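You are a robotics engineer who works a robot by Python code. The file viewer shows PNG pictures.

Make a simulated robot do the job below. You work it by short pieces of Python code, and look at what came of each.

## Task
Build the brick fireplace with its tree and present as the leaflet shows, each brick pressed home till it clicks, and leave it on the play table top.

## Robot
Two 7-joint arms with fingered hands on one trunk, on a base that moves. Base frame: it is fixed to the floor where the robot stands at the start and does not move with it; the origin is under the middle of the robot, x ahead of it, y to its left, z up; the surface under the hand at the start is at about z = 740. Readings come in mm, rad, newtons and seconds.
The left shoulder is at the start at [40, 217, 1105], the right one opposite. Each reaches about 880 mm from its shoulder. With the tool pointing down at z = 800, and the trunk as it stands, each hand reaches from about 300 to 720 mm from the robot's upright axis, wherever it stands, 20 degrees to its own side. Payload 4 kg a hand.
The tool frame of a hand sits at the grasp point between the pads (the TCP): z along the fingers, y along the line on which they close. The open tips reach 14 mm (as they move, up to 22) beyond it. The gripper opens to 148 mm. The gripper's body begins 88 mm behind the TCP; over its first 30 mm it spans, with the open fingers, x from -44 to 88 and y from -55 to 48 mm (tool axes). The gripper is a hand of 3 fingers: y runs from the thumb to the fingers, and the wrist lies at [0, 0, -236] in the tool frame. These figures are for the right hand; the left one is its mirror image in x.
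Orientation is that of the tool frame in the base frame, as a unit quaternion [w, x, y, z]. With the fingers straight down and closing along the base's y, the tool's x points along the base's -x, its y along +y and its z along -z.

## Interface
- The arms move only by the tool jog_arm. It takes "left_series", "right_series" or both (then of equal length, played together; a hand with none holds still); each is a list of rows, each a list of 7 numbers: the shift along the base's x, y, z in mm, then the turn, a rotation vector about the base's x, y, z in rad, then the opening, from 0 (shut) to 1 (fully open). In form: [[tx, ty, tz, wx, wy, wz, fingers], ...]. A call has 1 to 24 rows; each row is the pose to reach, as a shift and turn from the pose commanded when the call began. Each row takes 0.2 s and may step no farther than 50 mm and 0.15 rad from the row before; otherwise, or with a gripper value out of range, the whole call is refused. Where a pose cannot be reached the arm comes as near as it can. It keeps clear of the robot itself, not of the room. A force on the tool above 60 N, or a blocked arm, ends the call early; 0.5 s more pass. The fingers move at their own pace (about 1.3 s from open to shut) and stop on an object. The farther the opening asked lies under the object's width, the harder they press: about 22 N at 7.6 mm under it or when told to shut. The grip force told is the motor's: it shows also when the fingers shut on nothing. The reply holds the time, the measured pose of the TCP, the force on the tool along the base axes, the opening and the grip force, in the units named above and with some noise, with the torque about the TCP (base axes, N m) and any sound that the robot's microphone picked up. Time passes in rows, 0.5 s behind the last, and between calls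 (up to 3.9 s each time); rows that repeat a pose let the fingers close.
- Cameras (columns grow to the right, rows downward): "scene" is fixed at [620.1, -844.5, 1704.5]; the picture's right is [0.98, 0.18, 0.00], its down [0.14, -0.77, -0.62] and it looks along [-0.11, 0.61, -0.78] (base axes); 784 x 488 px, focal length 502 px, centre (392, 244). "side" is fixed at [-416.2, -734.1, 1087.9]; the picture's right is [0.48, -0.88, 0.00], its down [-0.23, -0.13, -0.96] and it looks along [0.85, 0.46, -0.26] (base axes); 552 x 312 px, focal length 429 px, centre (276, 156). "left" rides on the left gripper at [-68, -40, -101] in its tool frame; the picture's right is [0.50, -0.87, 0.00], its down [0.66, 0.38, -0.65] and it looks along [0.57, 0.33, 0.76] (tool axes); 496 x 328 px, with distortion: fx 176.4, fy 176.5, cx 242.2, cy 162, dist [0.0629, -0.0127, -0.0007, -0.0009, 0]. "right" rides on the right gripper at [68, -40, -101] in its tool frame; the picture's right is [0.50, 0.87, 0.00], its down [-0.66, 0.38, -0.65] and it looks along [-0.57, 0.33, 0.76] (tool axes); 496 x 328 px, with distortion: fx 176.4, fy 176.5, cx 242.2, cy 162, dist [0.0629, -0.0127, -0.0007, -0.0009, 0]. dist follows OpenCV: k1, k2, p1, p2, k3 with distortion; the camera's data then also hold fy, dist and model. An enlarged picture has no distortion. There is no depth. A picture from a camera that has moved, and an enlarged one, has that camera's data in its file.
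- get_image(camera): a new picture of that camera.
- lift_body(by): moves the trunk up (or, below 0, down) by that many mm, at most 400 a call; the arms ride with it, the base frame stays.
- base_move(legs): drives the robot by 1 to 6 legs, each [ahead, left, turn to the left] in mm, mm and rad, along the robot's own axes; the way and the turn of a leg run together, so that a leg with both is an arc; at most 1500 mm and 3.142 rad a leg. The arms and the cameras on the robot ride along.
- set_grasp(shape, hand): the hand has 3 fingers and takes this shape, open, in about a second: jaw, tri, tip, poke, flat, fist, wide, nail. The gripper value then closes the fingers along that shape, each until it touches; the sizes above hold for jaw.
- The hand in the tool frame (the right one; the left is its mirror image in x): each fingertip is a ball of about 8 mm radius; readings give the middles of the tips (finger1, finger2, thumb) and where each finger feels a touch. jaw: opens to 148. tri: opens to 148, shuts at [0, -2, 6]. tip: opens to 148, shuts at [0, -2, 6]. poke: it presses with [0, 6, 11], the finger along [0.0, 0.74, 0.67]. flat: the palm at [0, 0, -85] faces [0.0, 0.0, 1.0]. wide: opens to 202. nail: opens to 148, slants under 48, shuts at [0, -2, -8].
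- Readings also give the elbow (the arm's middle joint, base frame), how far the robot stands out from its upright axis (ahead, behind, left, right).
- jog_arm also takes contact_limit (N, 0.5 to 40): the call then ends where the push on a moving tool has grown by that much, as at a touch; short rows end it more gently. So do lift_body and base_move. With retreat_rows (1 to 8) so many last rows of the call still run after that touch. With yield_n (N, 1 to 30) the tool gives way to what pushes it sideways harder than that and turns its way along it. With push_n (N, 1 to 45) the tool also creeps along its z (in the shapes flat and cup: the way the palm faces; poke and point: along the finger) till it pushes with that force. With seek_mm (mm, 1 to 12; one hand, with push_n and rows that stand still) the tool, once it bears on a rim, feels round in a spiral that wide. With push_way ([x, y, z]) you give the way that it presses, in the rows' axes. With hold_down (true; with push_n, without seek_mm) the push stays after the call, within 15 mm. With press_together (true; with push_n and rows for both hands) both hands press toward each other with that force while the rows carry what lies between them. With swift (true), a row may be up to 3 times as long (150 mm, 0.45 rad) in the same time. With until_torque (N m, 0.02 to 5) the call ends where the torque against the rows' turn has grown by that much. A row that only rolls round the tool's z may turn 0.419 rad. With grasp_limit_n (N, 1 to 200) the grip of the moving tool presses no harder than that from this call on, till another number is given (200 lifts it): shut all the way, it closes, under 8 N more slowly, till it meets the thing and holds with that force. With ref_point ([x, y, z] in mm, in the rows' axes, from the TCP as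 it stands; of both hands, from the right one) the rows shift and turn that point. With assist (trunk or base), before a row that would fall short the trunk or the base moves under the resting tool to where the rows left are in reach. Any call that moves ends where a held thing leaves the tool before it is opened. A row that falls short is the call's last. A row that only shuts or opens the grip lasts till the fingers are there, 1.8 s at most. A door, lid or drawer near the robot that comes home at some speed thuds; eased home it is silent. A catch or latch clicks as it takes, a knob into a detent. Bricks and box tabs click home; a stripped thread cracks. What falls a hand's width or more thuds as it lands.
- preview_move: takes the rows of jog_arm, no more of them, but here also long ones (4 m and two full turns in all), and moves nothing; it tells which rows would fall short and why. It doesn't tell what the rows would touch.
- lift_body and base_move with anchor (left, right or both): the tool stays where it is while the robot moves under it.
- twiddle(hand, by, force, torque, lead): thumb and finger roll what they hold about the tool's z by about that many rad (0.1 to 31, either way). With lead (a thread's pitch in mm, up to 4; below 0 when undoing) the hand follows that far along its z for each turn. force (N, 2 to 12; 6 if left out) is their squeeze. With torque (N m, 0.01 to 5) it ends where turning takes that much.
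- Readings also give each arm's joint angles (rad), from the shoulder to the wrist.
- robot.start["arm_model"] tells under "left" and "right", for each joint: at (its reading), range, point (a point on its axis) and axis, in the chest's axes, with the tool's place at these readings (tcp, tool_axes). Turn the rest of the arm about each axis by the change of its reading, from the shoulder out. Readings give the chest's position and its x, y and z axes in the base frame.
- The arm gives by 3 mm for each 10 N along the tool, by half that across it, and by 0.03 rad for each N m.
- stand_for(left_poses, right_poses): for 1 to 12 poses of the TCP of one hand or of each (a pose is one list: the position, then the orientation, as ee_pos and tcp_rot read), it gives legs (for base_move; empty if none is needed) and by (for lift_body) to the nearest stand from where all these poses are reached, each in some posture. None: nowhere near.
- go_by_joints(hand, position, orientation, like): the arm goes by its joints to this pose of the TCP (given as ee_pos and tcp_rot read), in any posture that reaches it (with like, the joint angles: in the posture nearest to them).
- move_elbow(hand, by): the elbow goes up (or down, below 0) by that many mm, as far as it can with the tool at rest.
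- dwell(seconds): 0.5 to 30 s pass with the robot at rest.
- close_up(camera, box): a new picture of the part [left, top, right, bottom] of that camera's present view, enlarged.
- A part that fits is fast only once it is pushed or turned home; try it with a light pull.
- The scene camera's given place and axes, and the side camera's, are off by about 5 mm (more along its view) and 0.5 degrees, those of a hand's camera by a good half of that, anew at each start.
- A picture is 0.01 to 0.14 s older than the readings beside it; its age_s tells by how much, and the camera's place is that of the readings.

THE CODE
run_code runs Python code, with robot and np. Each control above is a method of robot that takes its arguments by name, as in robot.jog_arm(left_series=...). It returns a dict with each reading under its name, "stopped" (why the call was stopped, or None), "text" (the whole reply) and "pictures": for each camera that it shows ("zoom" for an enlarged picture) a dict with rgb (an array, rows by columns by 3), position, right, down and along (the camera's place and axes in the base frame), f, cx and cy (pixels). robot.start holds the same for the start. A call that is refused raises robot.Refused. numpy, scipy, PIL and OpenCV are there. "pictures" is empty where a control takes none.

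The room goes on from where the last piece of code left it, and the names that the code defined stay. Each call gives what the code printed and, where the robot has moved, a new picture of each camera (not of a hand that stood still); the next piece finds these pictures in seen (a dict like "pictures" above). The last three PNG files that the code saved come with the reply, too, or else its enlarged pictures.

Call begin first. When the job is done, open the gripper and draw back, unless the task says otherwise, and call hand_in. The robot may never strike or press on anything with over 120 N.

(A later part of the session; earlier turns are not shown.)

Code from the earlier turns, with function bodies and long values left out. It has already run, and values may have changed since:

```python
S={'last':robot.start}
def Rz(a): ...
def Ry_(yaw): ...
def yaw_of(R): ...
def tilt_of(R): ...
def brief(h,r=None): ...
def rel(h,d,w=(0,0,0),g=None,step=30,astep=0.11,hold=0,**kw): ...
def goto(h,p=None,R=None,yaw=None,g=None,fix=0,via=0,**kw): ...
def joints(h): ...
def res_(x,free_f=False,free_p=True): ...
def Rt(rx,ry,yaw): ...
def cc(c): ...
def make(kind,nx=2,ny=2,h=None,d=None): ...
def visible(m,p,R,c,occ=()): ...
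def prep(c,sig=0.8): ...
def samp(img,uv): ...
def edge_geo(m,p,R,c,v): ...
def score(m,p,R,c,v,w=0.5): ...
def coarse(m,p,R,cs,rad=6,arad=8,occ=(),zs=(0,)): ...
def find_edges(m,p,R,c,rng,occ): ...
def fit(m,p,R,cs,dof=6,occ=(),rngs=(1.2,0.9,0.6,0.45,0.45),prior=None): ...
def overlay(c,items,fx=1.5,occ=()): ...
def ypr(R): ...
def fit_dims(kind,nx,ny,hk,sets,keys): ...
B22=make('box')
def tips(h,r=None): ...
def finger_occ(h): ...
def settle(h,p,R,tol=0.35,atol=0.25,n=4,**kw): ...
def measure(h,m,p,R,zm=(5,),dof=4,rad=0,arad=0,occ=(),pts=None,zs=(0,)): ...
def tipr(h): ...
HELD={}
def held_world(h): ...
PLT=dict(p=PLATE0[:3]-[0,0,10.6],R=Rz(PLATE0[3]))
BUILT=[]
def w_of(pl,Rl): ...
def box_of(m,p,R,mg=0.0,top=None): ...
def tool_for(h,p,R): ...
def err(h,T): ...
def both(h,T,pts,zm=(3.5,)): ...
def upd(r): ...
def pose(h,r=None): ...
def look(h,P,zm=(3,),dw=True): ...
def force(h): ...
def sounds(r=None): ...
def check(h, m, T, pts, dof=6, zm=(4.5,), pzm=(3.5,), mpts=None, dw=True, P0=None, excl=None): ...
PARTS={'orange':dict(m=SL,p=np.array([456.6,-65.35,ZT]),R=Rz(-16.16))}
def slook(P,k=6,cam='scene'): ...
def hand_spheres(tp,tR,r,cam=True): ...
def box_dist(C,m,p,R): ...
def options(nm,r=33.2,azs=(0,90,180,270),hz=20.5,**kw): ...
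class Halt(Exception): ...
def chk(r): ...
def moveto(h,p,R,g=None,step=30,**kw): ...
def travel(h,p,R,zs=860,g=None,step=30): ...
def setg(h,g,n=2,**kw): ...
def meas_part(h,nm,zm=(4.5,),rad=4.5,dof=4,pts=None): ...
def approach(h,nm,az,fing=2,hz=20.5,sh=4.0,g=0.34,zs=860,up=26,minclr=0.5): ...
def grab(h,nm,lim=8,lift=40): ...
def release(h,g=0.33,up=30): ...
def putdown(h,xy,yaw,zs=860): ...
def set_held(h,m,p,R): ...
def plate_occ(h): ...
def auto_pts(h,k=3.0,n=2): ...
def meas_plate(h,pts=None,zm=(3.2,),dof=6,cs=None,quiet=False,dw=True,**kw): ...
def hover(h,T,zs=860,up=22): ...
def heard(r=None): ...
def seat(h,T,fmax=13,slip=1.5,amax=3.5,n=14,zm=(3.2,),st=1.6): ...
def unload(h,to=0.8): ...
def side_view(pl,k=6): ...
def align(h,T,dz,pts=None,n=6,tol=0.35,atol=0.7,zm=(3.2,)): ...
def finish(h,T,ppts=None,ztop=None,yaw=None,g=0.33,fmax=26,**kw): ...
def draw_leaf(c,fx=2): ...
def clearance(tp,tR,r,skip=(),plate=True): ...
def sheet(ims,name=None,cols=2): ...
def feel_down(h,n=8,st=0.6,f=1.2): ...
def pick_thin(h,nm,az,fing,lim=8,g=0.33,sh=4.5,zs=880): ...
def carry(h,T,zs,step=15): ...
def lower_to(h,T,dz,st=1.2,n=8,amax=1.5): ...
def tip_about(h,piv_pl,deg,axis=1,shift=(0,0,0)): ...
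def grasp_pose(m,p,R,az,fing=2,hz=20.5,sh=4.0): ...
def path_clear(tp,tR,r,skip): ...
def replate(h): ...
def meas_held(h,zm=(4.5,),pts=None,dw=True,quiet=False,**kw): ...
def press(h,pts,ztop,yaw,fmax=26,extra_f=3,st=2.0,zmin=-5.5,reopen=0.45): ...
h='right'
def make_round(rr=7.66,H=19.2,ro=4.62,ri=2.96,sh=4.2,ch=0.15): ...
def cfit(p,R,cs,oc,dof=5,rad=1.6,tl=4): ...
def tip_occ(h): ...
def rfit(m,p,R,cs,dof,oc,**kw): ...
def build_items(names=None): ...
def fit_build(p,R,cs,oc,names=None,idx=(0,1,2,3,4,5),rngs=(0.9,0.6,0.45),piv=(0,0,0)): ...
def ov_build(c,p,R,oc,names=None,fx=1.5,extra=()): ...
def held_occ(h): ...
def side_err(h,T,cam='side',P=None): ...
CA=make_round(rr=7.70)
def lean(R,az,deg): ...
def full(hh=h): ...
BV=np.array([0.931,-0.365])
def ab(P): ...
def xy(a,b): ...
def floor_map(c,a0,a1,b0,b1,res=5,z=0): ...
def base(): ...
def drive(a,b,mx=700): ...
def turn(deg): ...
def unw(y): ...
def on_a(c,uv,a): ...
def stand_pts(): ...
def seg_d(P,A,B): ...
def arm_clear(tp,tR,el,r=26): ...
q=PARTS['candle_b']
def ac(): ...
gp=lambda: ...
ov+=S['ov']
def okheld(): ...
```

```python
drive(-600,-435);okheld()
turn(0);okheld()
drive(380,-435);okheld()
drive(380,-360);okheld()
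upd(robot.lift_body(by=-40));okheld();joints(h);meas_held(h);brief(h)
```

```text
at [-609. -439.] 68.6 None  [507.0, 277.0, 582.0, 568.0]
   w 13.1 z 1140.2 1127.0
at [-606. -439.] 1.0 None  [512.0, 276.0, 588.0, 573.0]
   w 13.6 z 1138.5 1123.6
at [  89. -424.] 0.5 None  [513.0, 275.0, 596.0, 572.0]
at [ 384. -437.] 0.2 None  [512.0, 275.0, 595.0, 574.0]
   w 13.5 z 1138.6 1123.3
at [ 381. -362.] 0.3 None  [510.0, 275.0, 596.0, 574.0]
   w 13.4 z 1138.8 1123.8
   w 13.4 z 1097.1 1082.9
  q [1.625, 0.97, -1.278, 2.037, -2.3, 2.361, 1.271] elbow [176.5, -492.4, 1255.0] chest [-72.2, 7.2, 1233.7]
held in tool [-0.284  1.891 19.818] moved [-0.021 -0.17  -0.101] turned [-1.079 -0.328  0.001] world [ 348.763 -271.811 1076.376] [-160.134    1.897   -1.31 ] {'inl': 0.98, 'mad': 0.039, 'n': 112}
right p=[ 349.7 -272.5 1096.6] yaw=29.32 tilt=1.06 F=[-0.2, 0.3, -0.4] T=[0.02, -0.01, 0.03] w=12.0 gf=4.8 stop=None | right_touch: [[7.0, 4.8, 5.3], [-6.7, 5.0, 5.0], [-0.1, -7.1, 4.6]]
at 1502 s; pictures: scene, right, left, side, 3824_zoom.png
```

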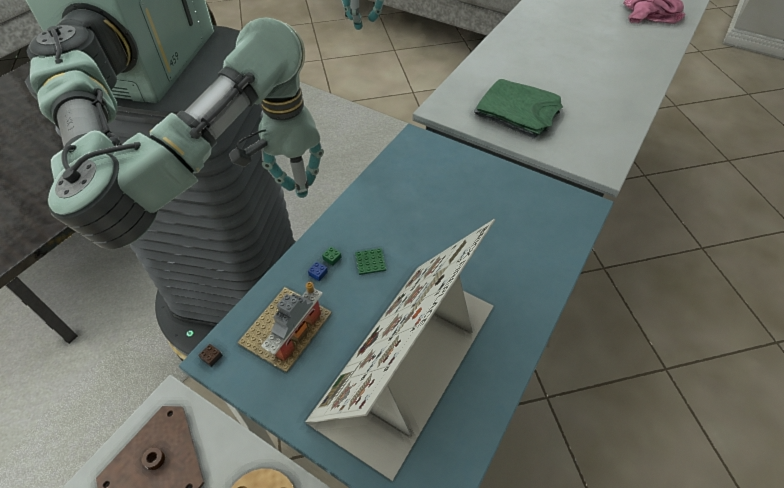

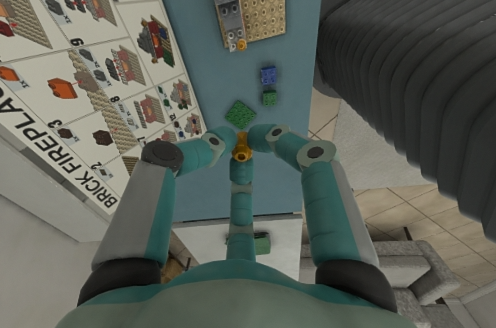

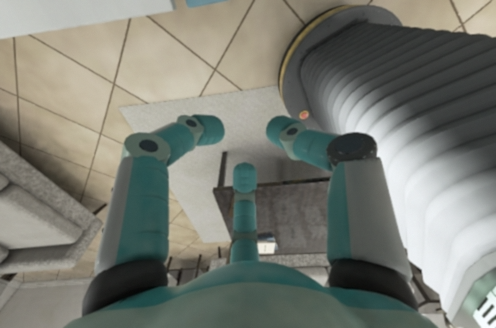

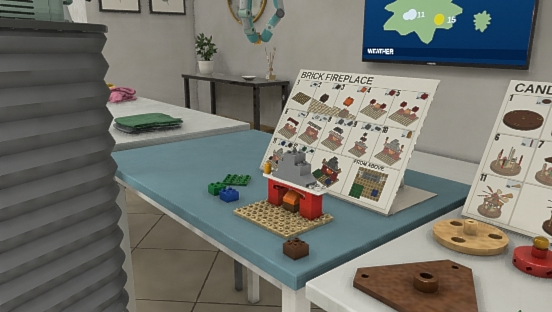

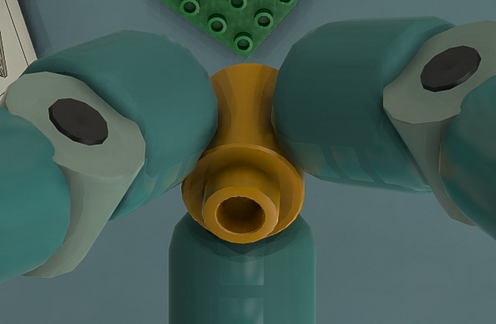

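```python
T=(np.array([72,24,70.4]),Rz(-99))
p,R=w_of(*T);tp,tR=tool_for(h,p,R);tR=Ry_(-19);tp=p-tR@HELD[h]['p'];print(tp,path_clear(tp+[0,0,4],tR,24,()))
moveto(h,np.r_[tp[:2]+PLT['R'][:2,0]*20,960],tR,step=15);joints(h)
moveto(h,np.r_[tp[:2]+PLT['R'][:2,0]*8,tp[2]+40],tR,step=10);joints(h)
meas_held(h);ov=S['ov'];replate(h);ov+=S['ov']
def both2(h,T,pts=None,zm=None):
    meas_held(h,quiet=True);ov=S['ov']
    cs=look(h,[w_of(T[0]+[-14,0,0],np.eye(3))[0]],(4,),dw=False)+look(h,[w_of([30,-10,40],np.eye(3))[0]],(2.0,),dw=False)
    oc=plate_occ(h)[:18]+plate_occ(h)[-12:]+held_occ(h)
    p,R,info=fit_build(PLT['p'],PLT['R'],cs,oc,piv=T[0],rngs=(1.8,1.0,0.6,0.45));PLT.update(p=p,R=R);S['pinfo']=info
    S['ov']=ov+[ov_build(c,p,R,oc) for c in cs];e,a=err(h,T)
    print('err',e,'ang',a,'inl',S['info']['inl'],info,'| plate',PLT['p'],ypr(PLT['R']));return e,a
both(h,T,None,(3.2,));e,a=both2(h,T)
sheet(ov[1:]+S['ov'],'a.png',2)
```

```text
[ 290.415 -439.428  829.581] [(4.4, 'white24b'), (8.6, 'slope_a'), (14.9, 'grey24')]
  q [1.079, 1.484, -1.157, 2.004, -2.222, 1.817, 1.848] elbow [9.5, -569.7, 1215.3] chest [-73.4, 6.6, 1235.6]
  q [0.885, 1.395, -1.206, 1.95, -2.265, 1.562, 2.014] elbow [28.4, -563.2, 1183.5] chest [-73.2, 6.7, 1235.6]
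held in tool [-0.878  2.1   20.548] moved [-0.595  0.21   0.73 ] turned [ 0.92  -1.329  0.022] world [ 287.422 -443.354  848.157] [151.536  -0.857  -1.943] {'inl': 0.98, 'mad': 0.042, 'n': 105}
replate [(0.83, 0, 0), (0.73, 1, 0), (0.7, -1, 0)] [ 291.719 -362.036  739.455] [-109.403    0.111   -0.113]
err [ 6.445 -2.001 39.024] ang [-3.171 -0.391 -0.135] inl 0.98 0.96 | plate [ 291.709 -361.993  739.375] -109.4 | in tool [-0.265  1.744 20.158]
err [ 6.448 -1.803 38.498] ang [-3.218 -0.309 -0.137] inl 0.99 {'inl': 0.85, 'mad': 0.115, 'n': 3761} | plate [ 291.643 -362.148  739.682] [-109.39     0.081    0.01 ]
at 1511 s; pictures: scene, right, side, v073.png
```

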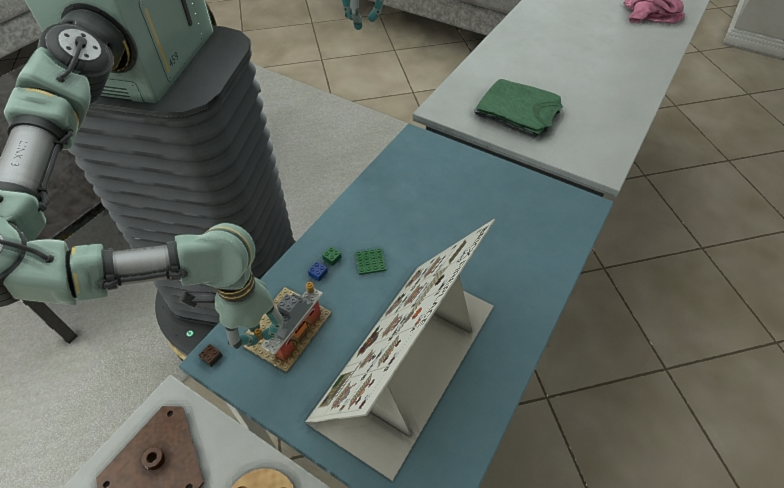

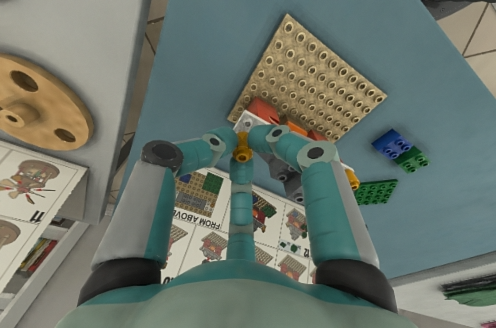

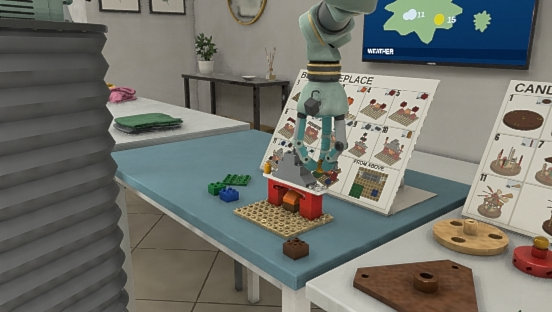

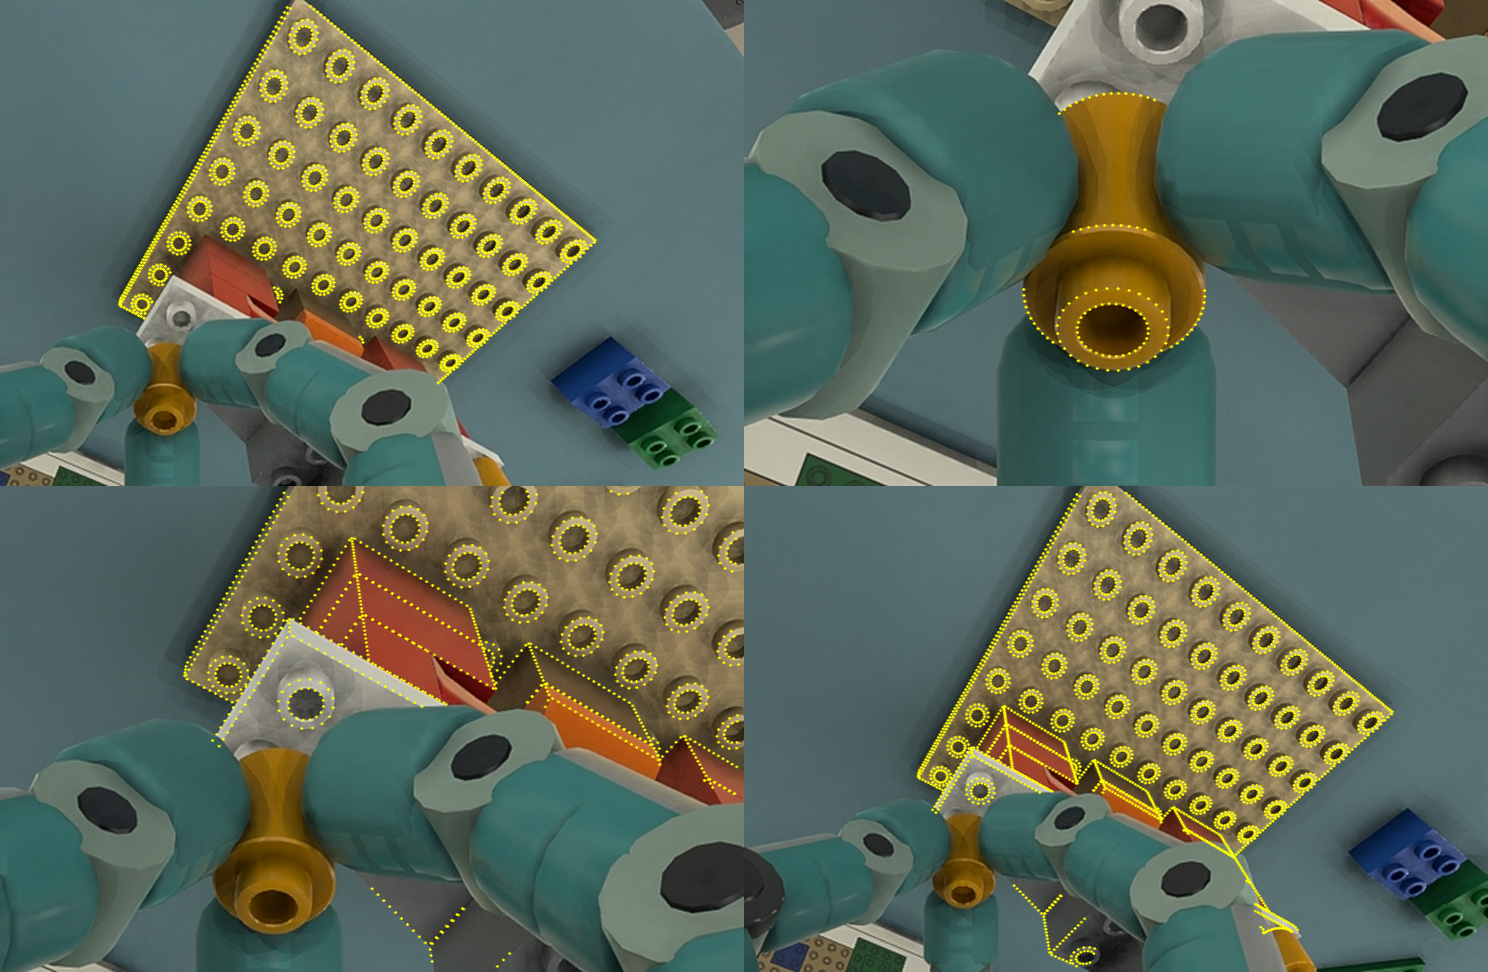

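```python
cs=look(h,[w_of(T[0]+[0,0,2],np.eye(3))[0]],(6,));meas_plate(h,quiet=True,dw=False)
p2,R2,info=fit_build(PLT['p'],PLT['R'],cs,finger_occ(h)+held_occ(h),['white24b'],idx=(0,1),piv=T[0]);print(info,((p2+R2@T[0])-w_of(*T)[0])@PLT['R'])
ok=align(h,T,15,n=3,tol=0.6,atol=2.2)
ok=align(h,T,7.5,n=3,tol=0.4,atol=2.5)
ov=S['ov'][:1]
im,dd=side_err(h,T)
sheet(ov+[im],cols=2)
```

```text
{'inl': 0.98, 'mad': 0.053, 'n': 108} [-0.221  0.277  0.   ]
err [ 6.077 -1.478 38.731] ang [-1.433  0.44  -0.082] inl 0.98 0.96 | plate [ 291.78  -362.059  739.444] -109.4 | in tool [-0.802  2.028 20.382]
err [-0.072  0.311 16.279] ang [-1.533  0.872 -0.068] inl 0.98 0.97 | plate [ 292.222 -362.335  740.641] -109.52 | in tool [-0.284  1.932 19.682]
err [-0.046  0.366 16.415] ang [-1.394  0.743 -0.068] inl 0.98 0.97 | plate [ 292.271 -362.328  740.671] -109.52 | in tool [-0.292  1.873 19.633]
err [-0.444  0.792  7.361] ang [-1.394  0.869 -0.057] inl 1.0 0.98 | plate [ 292.573 -362.571  740.102] -109.54 | in tool [-0.564  2.069 20.013]
err [-0.585  0.212  7.194] ang [-1.096  0.732 -0.063] inl 0.98 0.98 | plate [ 292.518 -362.509  740.071] -109.53 | in tool [-0.577  1.981 19.902]
err [0.14  0.017 7.02 ] ang [-1.345  0.727 -0.069] inl 0.99 0.98 | plate [ 291.838 -361.631  740.125] -109.42 | in tool [-0.418  1.917 19.791]
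side fit {'inl': 0.83, 'mad': 0.151, 'n': 667} ray shift (0.6887718798470889, np.float64(1.0)) -> [-0.296  0.516 -0.804]
at 1518 s; pictures: scene, right, side, v074.png
```

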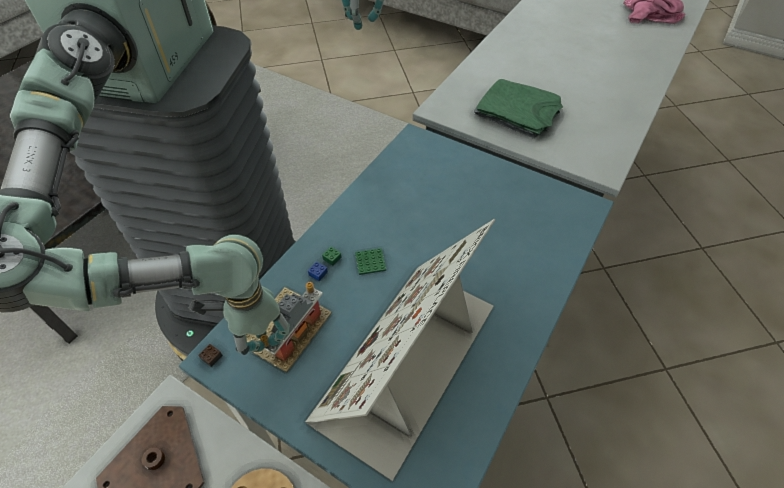

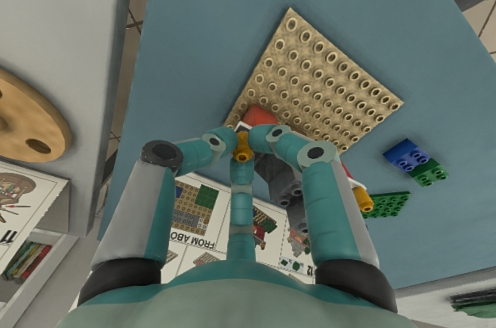

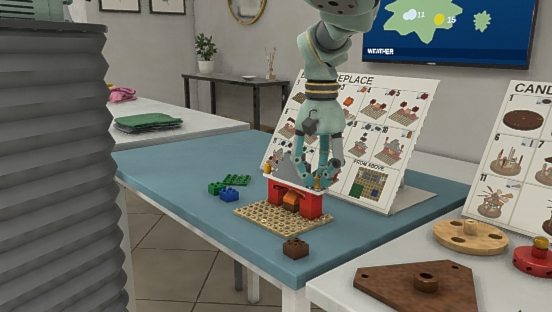

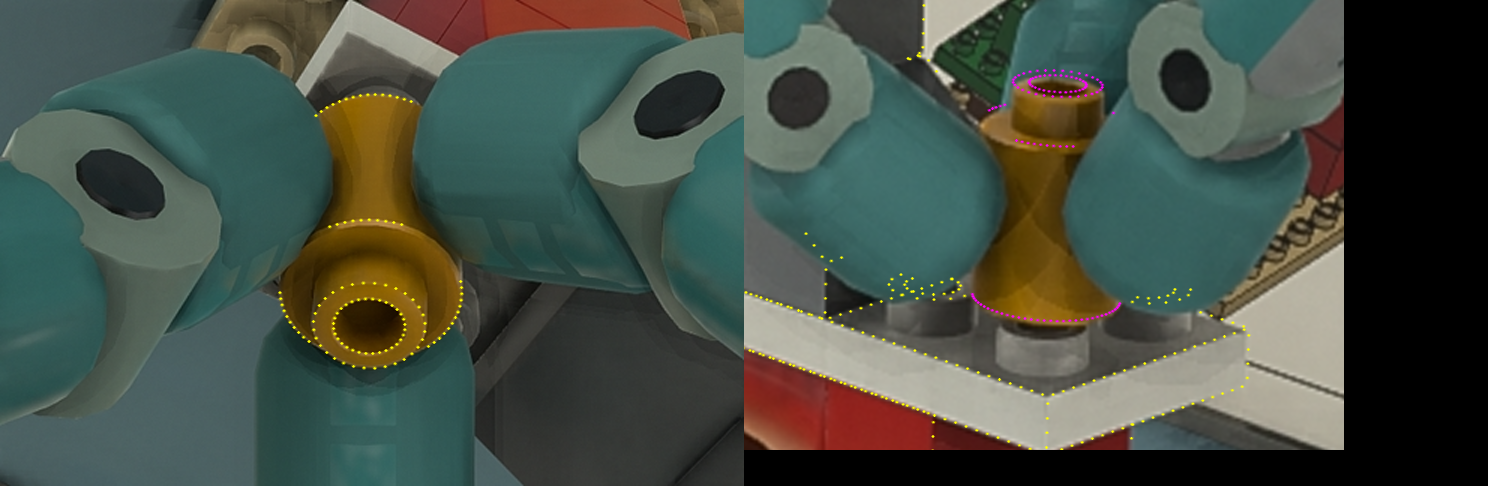

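```python
Tb=(T[0]+np.array([-0.1,-0.05,0.6]),T[1])
cl,e,a=seat(h,Tb,fmax=2.8,st=0.9,amax=5,slip=1.5)
ov=S['ov'][:1];im,dd=side_err(h,T);brief(h)
sheet(ov+[im],cols=2)
```

```text
e [ 0.61 -0.77  5.55] a [-0.7  0.6 -0.1] F [-0.   0.2  0. ] slip [ 0.3 -0.7 -0.4] 0.98 0.99  
 e [-0.06  0.17  3.76] a [ 0.4  1.5 -0.2] F [-0.4 -0.4  0.1] slip [-0.  -0.5  0. ] 0.99 0.98  
 e [0.01 0.11 3.73] a [ 0.7  2.7 -0.2] F [0.2 0.3 0.4] slip [-0.  -0.1 -0.2] 0.98 0.99  
 e [0.   0.11 3.28] a [ 1.2  3.1 -0.2] F [-0.1  0.2  1.4] slip [-0.3 -0.  -0.5] 0.97 0.98  
 e [0.   0.11 2.65] a [ 0.5  2.1 -0.2] F [1.  0.2 2.7] slip [-0.3 -0.1 -0.9] 0.99 0.98  
 e [-0.02  0.14  2.65] a [ 0.5  2.6 -0.2] F [0.4 0.7 2.8] slip [-0.3  0.1 -1. ] 0.98 0.98  
 e [-0.02  0.13  2.13] a [ 0.1  2.9 -0.2] F [0.  0.5 4.3] slip [-0.2  0.2 -1.1] 0.98 0.98  
side fit {'inl': 0.85, 'mad': 0.112, 'n': 615} ray shift (0.7426917695590545, np.float64(1.0)) -> [-0.295  0.52  -0.801]
right p=[ 289.9 -438.7  831.3] yaw=-19.23 tilt=0.16 F=[0.3, 0.6, 4.3] T=[-0.01, -0.02, 0.01] w=12.9 gf=6.8 stop=None | right_touch: [[6.9, 4.5, 5.3], [-7.2, 4.8, 4.8], [0.0, -6.7, 5.0]]
at 1526 s; pictures: scene, right, side, v075.png
```

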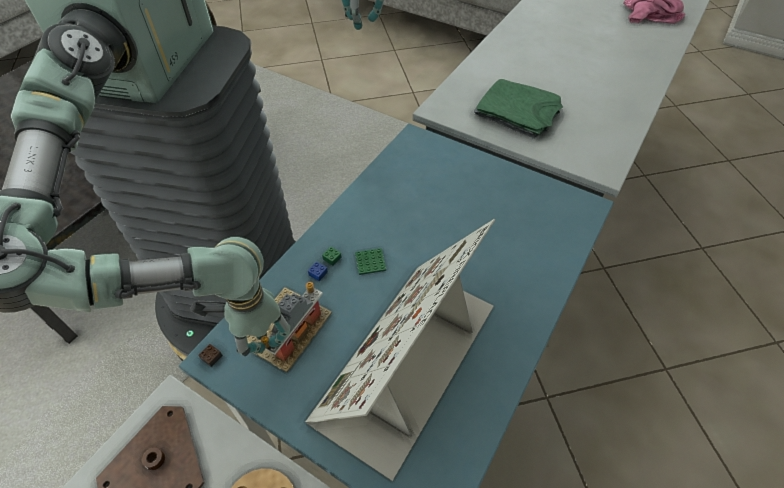

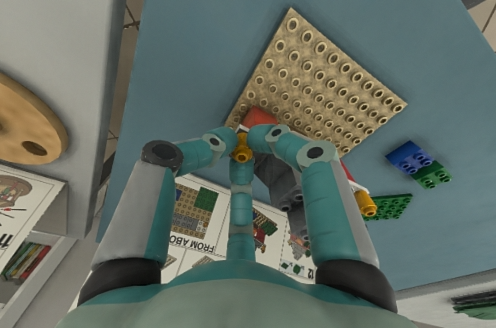

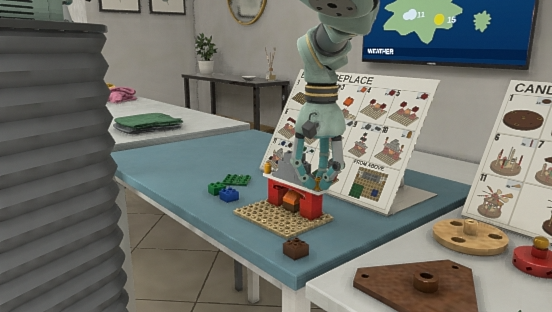

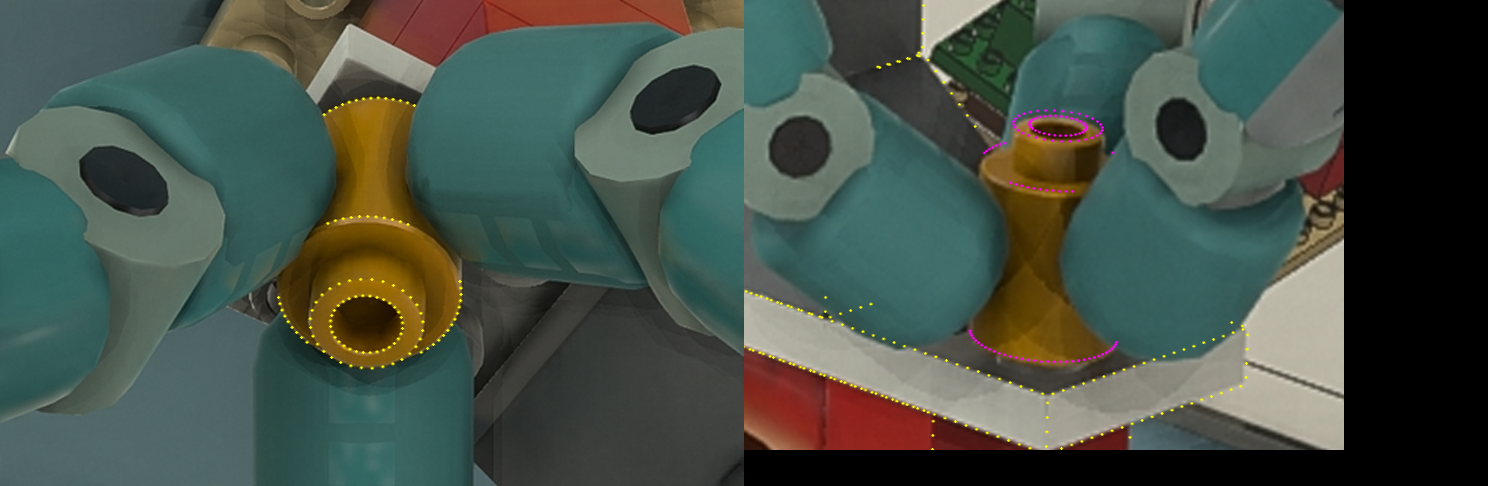

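```python
unload(h);yw=yaw_of(pose(h)[1]);release(h,0.19,24)
e,a=check(h,CA,T,None,P0=(T[0]+[0,0,2.5],T[1]));ov=S['ov'][:1]
assert np.hypot(e[0],e[1])<1.2 and e[2]<4.2 and np.abs(a[:2]).max()<5
BUILT.append((CA,T[0]+[0,0,3],T[1],'tmpc'))
try: n=press(h,[(72,24)],70.4+23.4,yw,fmax=16,extra_f=2,st=1.3,reopen=0.3)
finally: BUILT.pop()
e,a=check(h,CA,T,None);ov+=S['ov'][:1]
im,dd=side_err(h,T,P=w_of(*T))
sheet(ov+[im],cols=2)
```

```text
unloaded [ 0.21  0.33 -1.29]
released 27.9 [-0.15 -0.02  0.28] None
placed err [-0.135 -0.01   2.675] ang [0.033 2.013 0.014] inl 0.96 0.98 | plate [ 293.683 -362.752  740.868] -109.48
press (72, 24) 0.2 0.2 0.6 3.0 4.1 6.4 click 8.2 8.9 lat [-1.2  2.1] z -0.4 w 0.1
placed err [-0.2    0.238 -0.116] ang [0.245 0.045 0.   ] inl 0.93 0.97 | plate [ 291.479 -363.268  739.107] -109.15
side fit {'inl': 0.62, 'mad': 0.201, 'n': 604} ray shift (0.3444181946844767, np.float64(0.5)) -> [-0.105  0.205 -0.444]
at 1551 s; pictures: scene, right, side, v076.png
```

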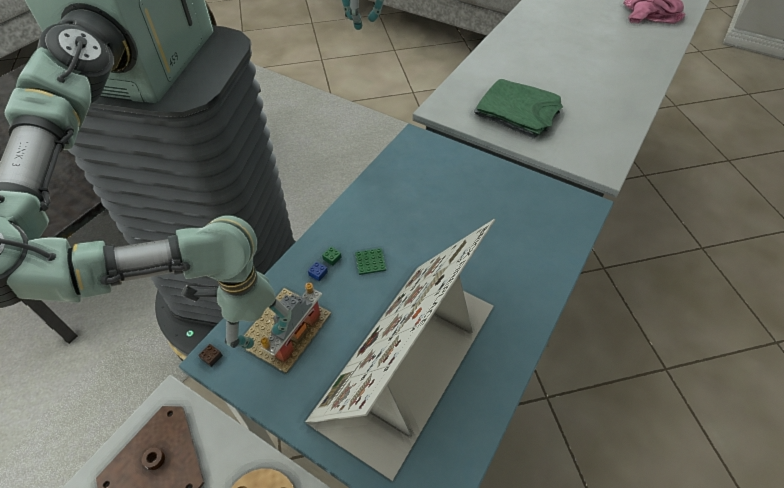

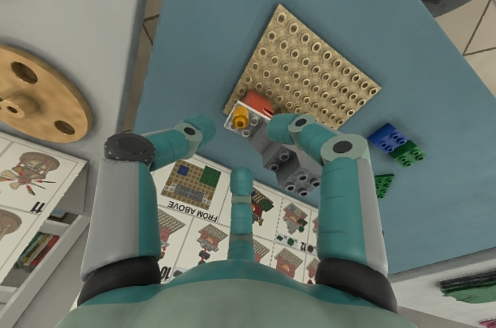

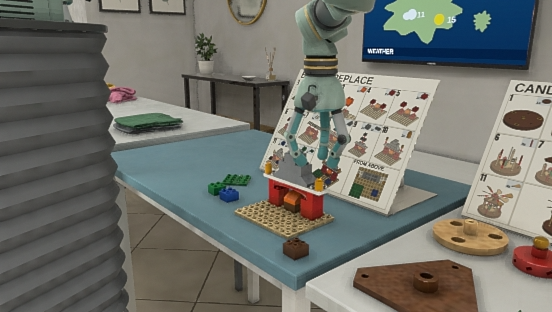

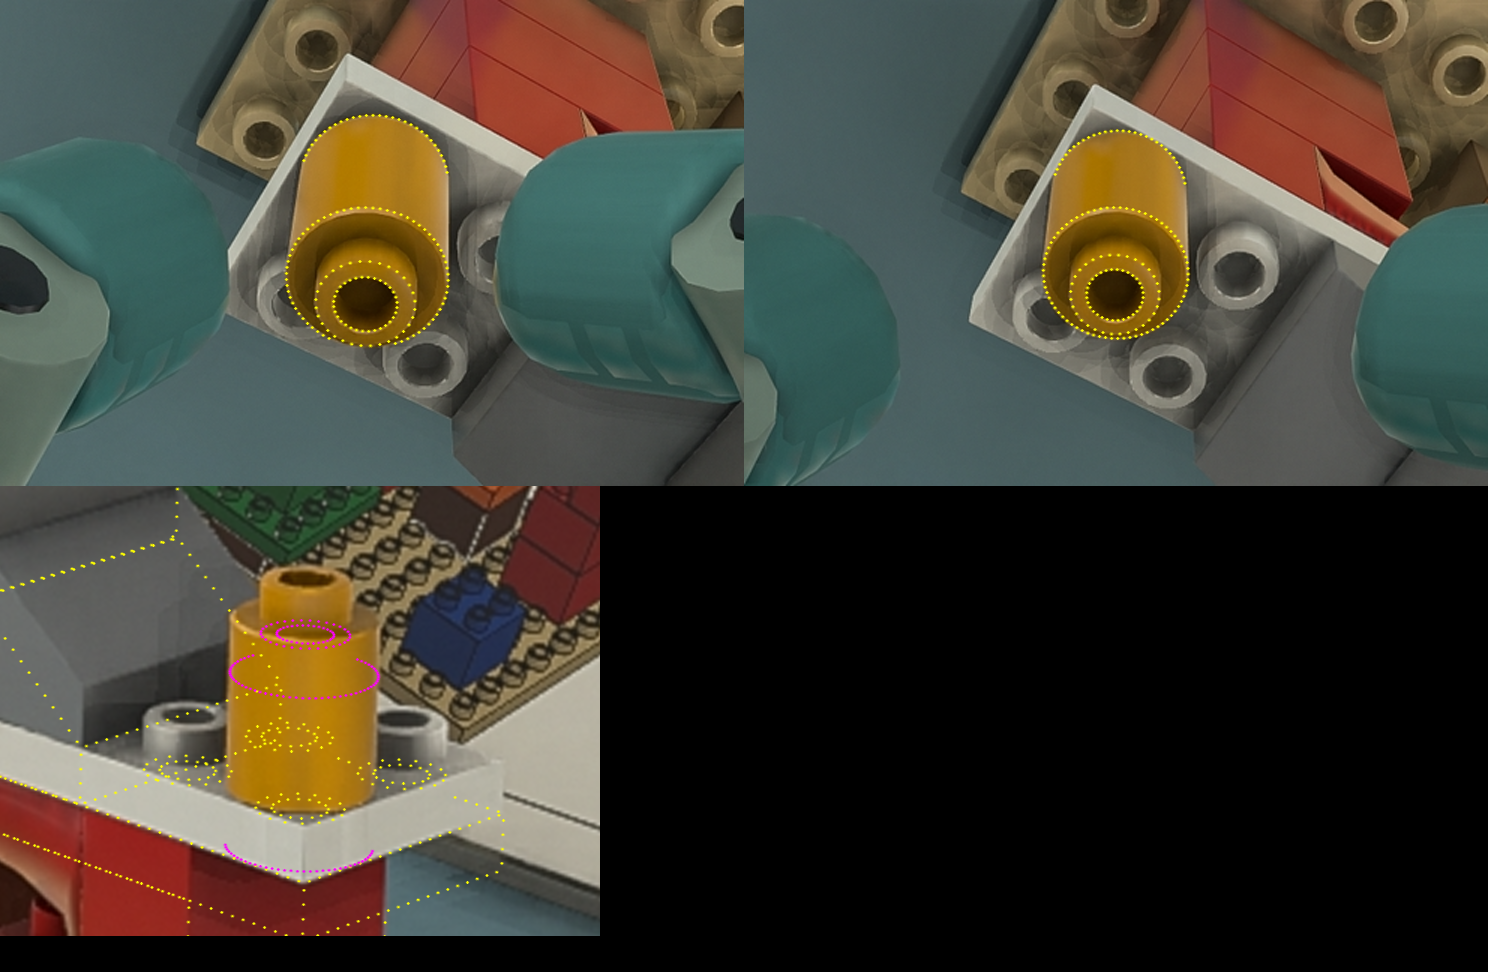

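```python
BUILT.append((CA,T[0],T[1],'candle_b'))
for nm,pl in (('blue',[48,-32,6.4]),('brown2',[-48,-48,6.4]),('green22',[-48,-48,32])):
    p,R=w_of(np.array(pl),np.eye(3))
    for az in (0,90,180,270):
        for fing in (2,1,0):
            tp,tR=grasp_pose(B22,p,R,az,fing,20.5,4.5);y=unw(yaw_of(tR));pc=path_clear(tp+[0,0,2],tR,31,('blue','green22','brown2','green44'))
            pc=[x for x in pc if x[1]!='plate']
            if -45<y<215 and pc[0][0]>-2: print(nm,'az',az,'fing',fing,'yaw',round(y),pc)
for nm in ('blue','brown2'):
    options(nm,fing=1,sh=4.5);options(nm,fing=2,sh=4.5)
```

```text
blue az 270 fing 2 yaw 131 [(11.9, 'grey_a'), (12.8, 'grey_b')]
blue az 270 fing 1 yaw 11 [(11.9, 'grey_a'), (12.8, 'grey_b')]
brown2 az 0 fing 0 yaw -19 [(3.0, 'candle_a'), (3.1, 'white24a')]
brown2 az 180 fing 2 yaw 41 [(3.1, 'slope_b'), (3.1, 'white24a')]
brown2 az 180 fing 0 yaw 161 [(3.1, 'slope_b'), (3.1, 'white24a')]
brown2 az 270 fing 2 yaw 131 [(10.7, 'grey24'), (13.3, 'grey_a')]
brown2 az 270 fing 1 yaw 11 [(26.2, 'grey_a'), (28.9, 'grey24')]
green22 az 0 fing 1 yaw 101 [(3.0, 'candle_a'), (10.7, 'white24a'), (32.0, 'slope_b')]
green22 az 0 fing 0 yaw -19 [(3.0, 'candle_a'), (10.7, 'white24a'), (32.0, 'slope_b')]
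green22 az 180 fing 2 yaw 41 [(3.1, 'grey24'), (3.2, 'slope_b'), (5.2, 'grey_a')]
green22 az 180 fing 0 yaw 161 [(3.1, 'grey24'), (3.2, 'slope_b'), (5.2, 'grey_a')]
green22 az 270 fing 2 yaw 131 [(25.9, 'grey_a'), (28.8, 'grey24')]
green22 az 270 fing 1 yaw 11 [(28.8, 'grey24'), (28.9, 'grey_a')]
blue az 0 yaw 98 [(15.1, 'green22'), (21.1, 'plate')]
blue az 90 yaw -172 [(-7.5, 'green22'), (30.7, 'plate')]
blue az 180 yaw -82 [(-9.5, 'green22'), (36.0, 'candle_a')]
blue az 270 yaw 8 [(-7.7, 'green22'), (17.5, 'white24a')]
blue az 0 yaw -142 [(15.1, 'green22'), (21.1, 'plate')]
blue az 90 yaw -52 [(-7.5, 'green22'), (30.7, 'plate')]
blue az 180 yaw 38 [(-9.5, 'green22'), (35.8, 'candle_a')]
blue az 270 yaw 128 [(-7.7, 'green22'), (17.5, 'white24a')]
brown2 az 0 yaw 96 [(29.0, 'plate'), (51.6, 'white24b')]
brown2 az 90 yaw -174 [(33.9, 'plate'), (37.3, 'grey24')]
brown2 az 180 yaw -84 [(19.5, 'plate'), (73.8, 'candle_b')]
brown2 az 270 yaw 6 [(13.7, 'plate'), (68.9, 'candle_b')]
brown2 az 0 yaw -144 [(29.0, 'plate'), (51.6, 'white24b')]
brown2 az 90 yaw -54 [(33.9, 'plate'), (59.6, 'white24b')]
brown2 az 180 yaw 36 [(19.5, 'plate'), (73.8, 'candle_b')]
brown2 az 270 yaw 126 [(13.7, 'plate'), (50.1, 'candle_b')]
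at 1551 s; pictures: none, as the robot has not moved
```

```python
approach(h,'blue',0,fing=1,sh=4.5,g=0.33,zs=925,up=30);ov=S['ov']
grab(h,'blue',lim=10,lift=0);brief(h)
sheet(ov+S['ov']+[slook(pose(h)[0],6,'side')['rgb']],cols=2)
```

```text
blue [ 321.066 -212.338  738.956] [-112.155    0.       0.   ] moved [ 0.217 -2.225 -0.844] {'inl': 0.96, 'mad': 0.062, 'n': 274}
clearance [(17.3, 'green22'), (19.6, 'plate')] yaw 98
blue [ 320.88  -211.379  740.304] [-112.078    0.       0.   ] moved [-0.186  0.96   1.348] {'inl': 0.98, 'mad': 0.066, 'n': 264}
blue [ 320.646 -212.109  740.205] [-112.023    0.       0.   ] moved [-0.234 -0.731 -0.099] {'inl': 0.97, 'mad': 0.073, 'n': 264}
blue [ 320.557 -212.208  739.402] [-112.097    0.       0.   ] moved [-0.088 -0.098 -0.803] {'inl': 0.97, 'mad': 0.065, 'n': 265}
at grasp, off by [ 0.145 -0.02   0.282] F [-0.18 -0.15 -0.54]
right p=[ 319.7 -216.3  759.2] yaw=97.95 tilt=0.11 F=[0.9, 0.5, -1.1] T=[-0.03, 0.0, 0.01] w=30.3 gf=8.9 stop=None | right_touch: [[8.9, 4.5, 4.8], [-17.5, 7.8, 6.3], [-2.3, -20.1, 5.5]]
  tips r [15.429 24.324 24.507] az [ 26.565 146.571 -88.597] z [5.9 6.2 5.6]
held in tool [-4.964 -2.898 19.133] moved [-1.073 -0.537 -1.083] turned [-1.027  1.02  -2.281] world [ 320.93  -211.072  740.485] [-109.816    0.859    1.173] {'inl': 0.97, 'mad': 0.054, 'n': 220}
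right p=[ 319.7 -216.3  759.2] yaw=97.95 tilt=0.11 F=[0.1, -0.3, 0.1] T=[0.0, -0.01, -0.01] w=30.6 gf=10.2 stop=None | right_touch: [[9.2, 5.3, 4.7], [-16.5, 8.2, 5.7], [-2.8, -20.0, 5.7]]
at 1568 s; pictures: scene, right, side, v077.png
```

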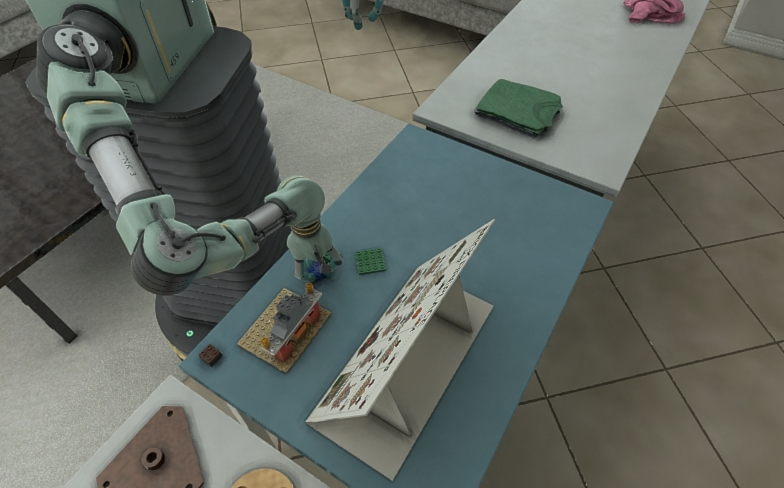

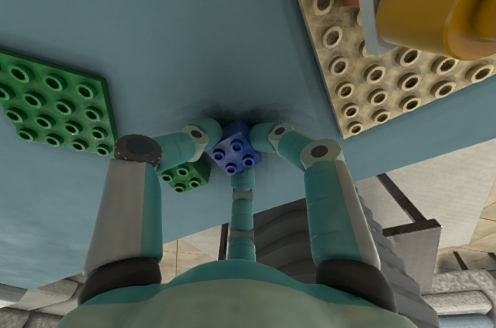

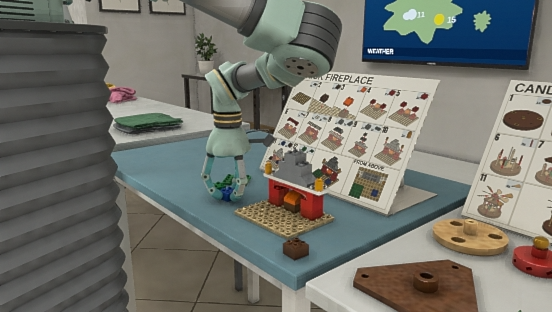

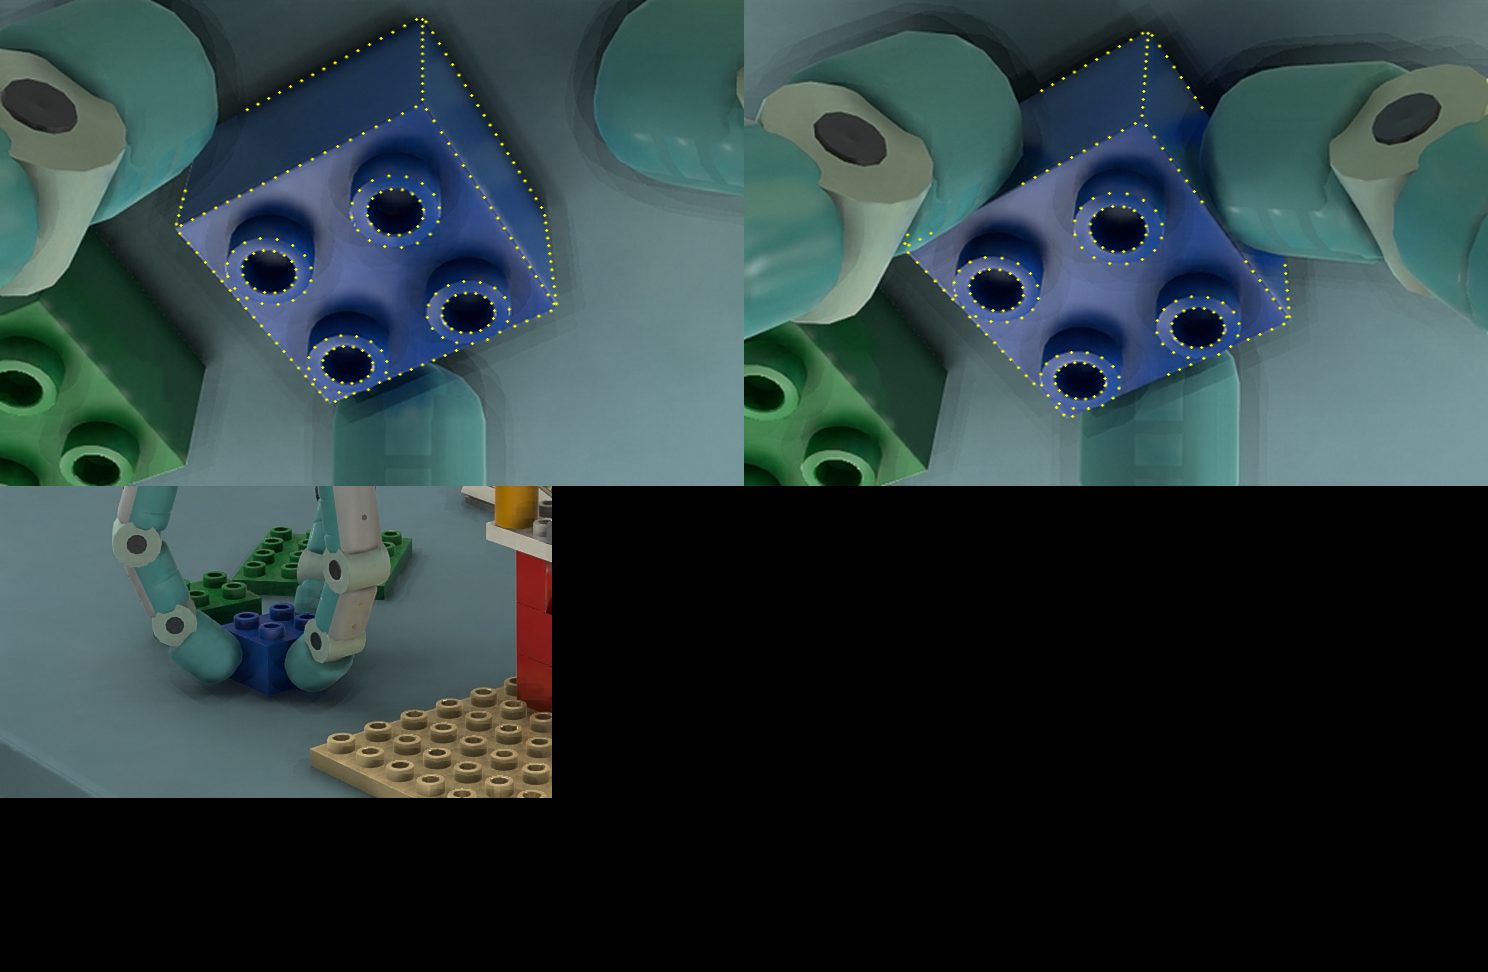

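```python
T=(np.array([48,-32,6.4]),Rz(270))
carry(h,T,915)
meas_held(h);assert S['info']['inl']>0.85
replate(h);ovp=S['ov']
p,R=w_of(*T);tp,tR=tool_for(h,p,R);pc=path_clear(tp+[0,0,4],tR,31,());print(pc,yaw_of(tR),tilt_of(tR))
assert min(v for v,k in pc if k!='plate')>5
chk(goto(h,tp+[0,0,30],R=tR,step=10));joints(h)
meas_held(h);replate(h);ovp+=S['ov']
ok=align(h,T,7,n=6);print(ok)
sheet(ovp+S['ov'][:1]+[side_view(T[0])],'a.png',2)
```

```text
yaw 9 [(-0.6, 'plate'), (13.4, 'arch')]
  q [0.979, 1.492, -1.241, 2.279, -2.314, 1.658, 1.73] elbow [2.3, -571.2, 1207.7] chest [-73.3, 6.5, 1233.2]
held in tool [-5.289 -2.832 19.333] moved [-0.325  0.066  0.2  ] turned [ 0.537 -0.659  0.565] world [ 243.683 -398.926  896.334] [160.4    -1.025   0.211] {'inl': 0.97, 'mad': 0.035, 'n': 217}
replate [(0.68, 0, 0), (0.61, -1, 0), (0.56, 1, 0)] [ 292.253 -362.453  738.745] [-109.22    -0.237    0.03 ]
[(3.6, 'plate'), (13.1, 'grey_a'), (13.2, 'grey24')] 9.090947036049576 0.8124056141685261
  q [0.791, 1.347, -1.395, 2.082, -2.436, 1.346, 1.874] elbow [29.3, -554.6, 1158.3] chest [-73.0, 6.5, 1233.7]
held in tool [-5.284 -2.921 19.213] moved [ 0.005 -0.09  -0.12 ] turned [0.083 0.065 0.031] world [ 246.266 -396.977  774.975] [160.36   -0.193  -0.15 ] {'inl': 0.96, 'mad': 0.045, 'n': 216}
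replate [(0.69, 0, 0), (0.63, 0, -1), (0.51, 0, 1)] [ 292.552 -362.858  738.829] [-109.219   -0.083   -0.133]
err [-0.473 -0.371 30.019] ang [ 0.213  0.039 -0.448] inl 0.97 0.91 | plate [ 292.513 -362.795  738.726] -109.2 | in tool [-5.301 -2.933 19.233]
err [0.038 0.237 6.973] ang [ 0.134  0.058 -0.388] inl 0.97 0.87 | plate [ 291.581 -364.153  740.512] -109.18 | in tool [-5.207 -2.966 19.115]
True
at 1584 s; pictures: scene, right, side, v078.png
```

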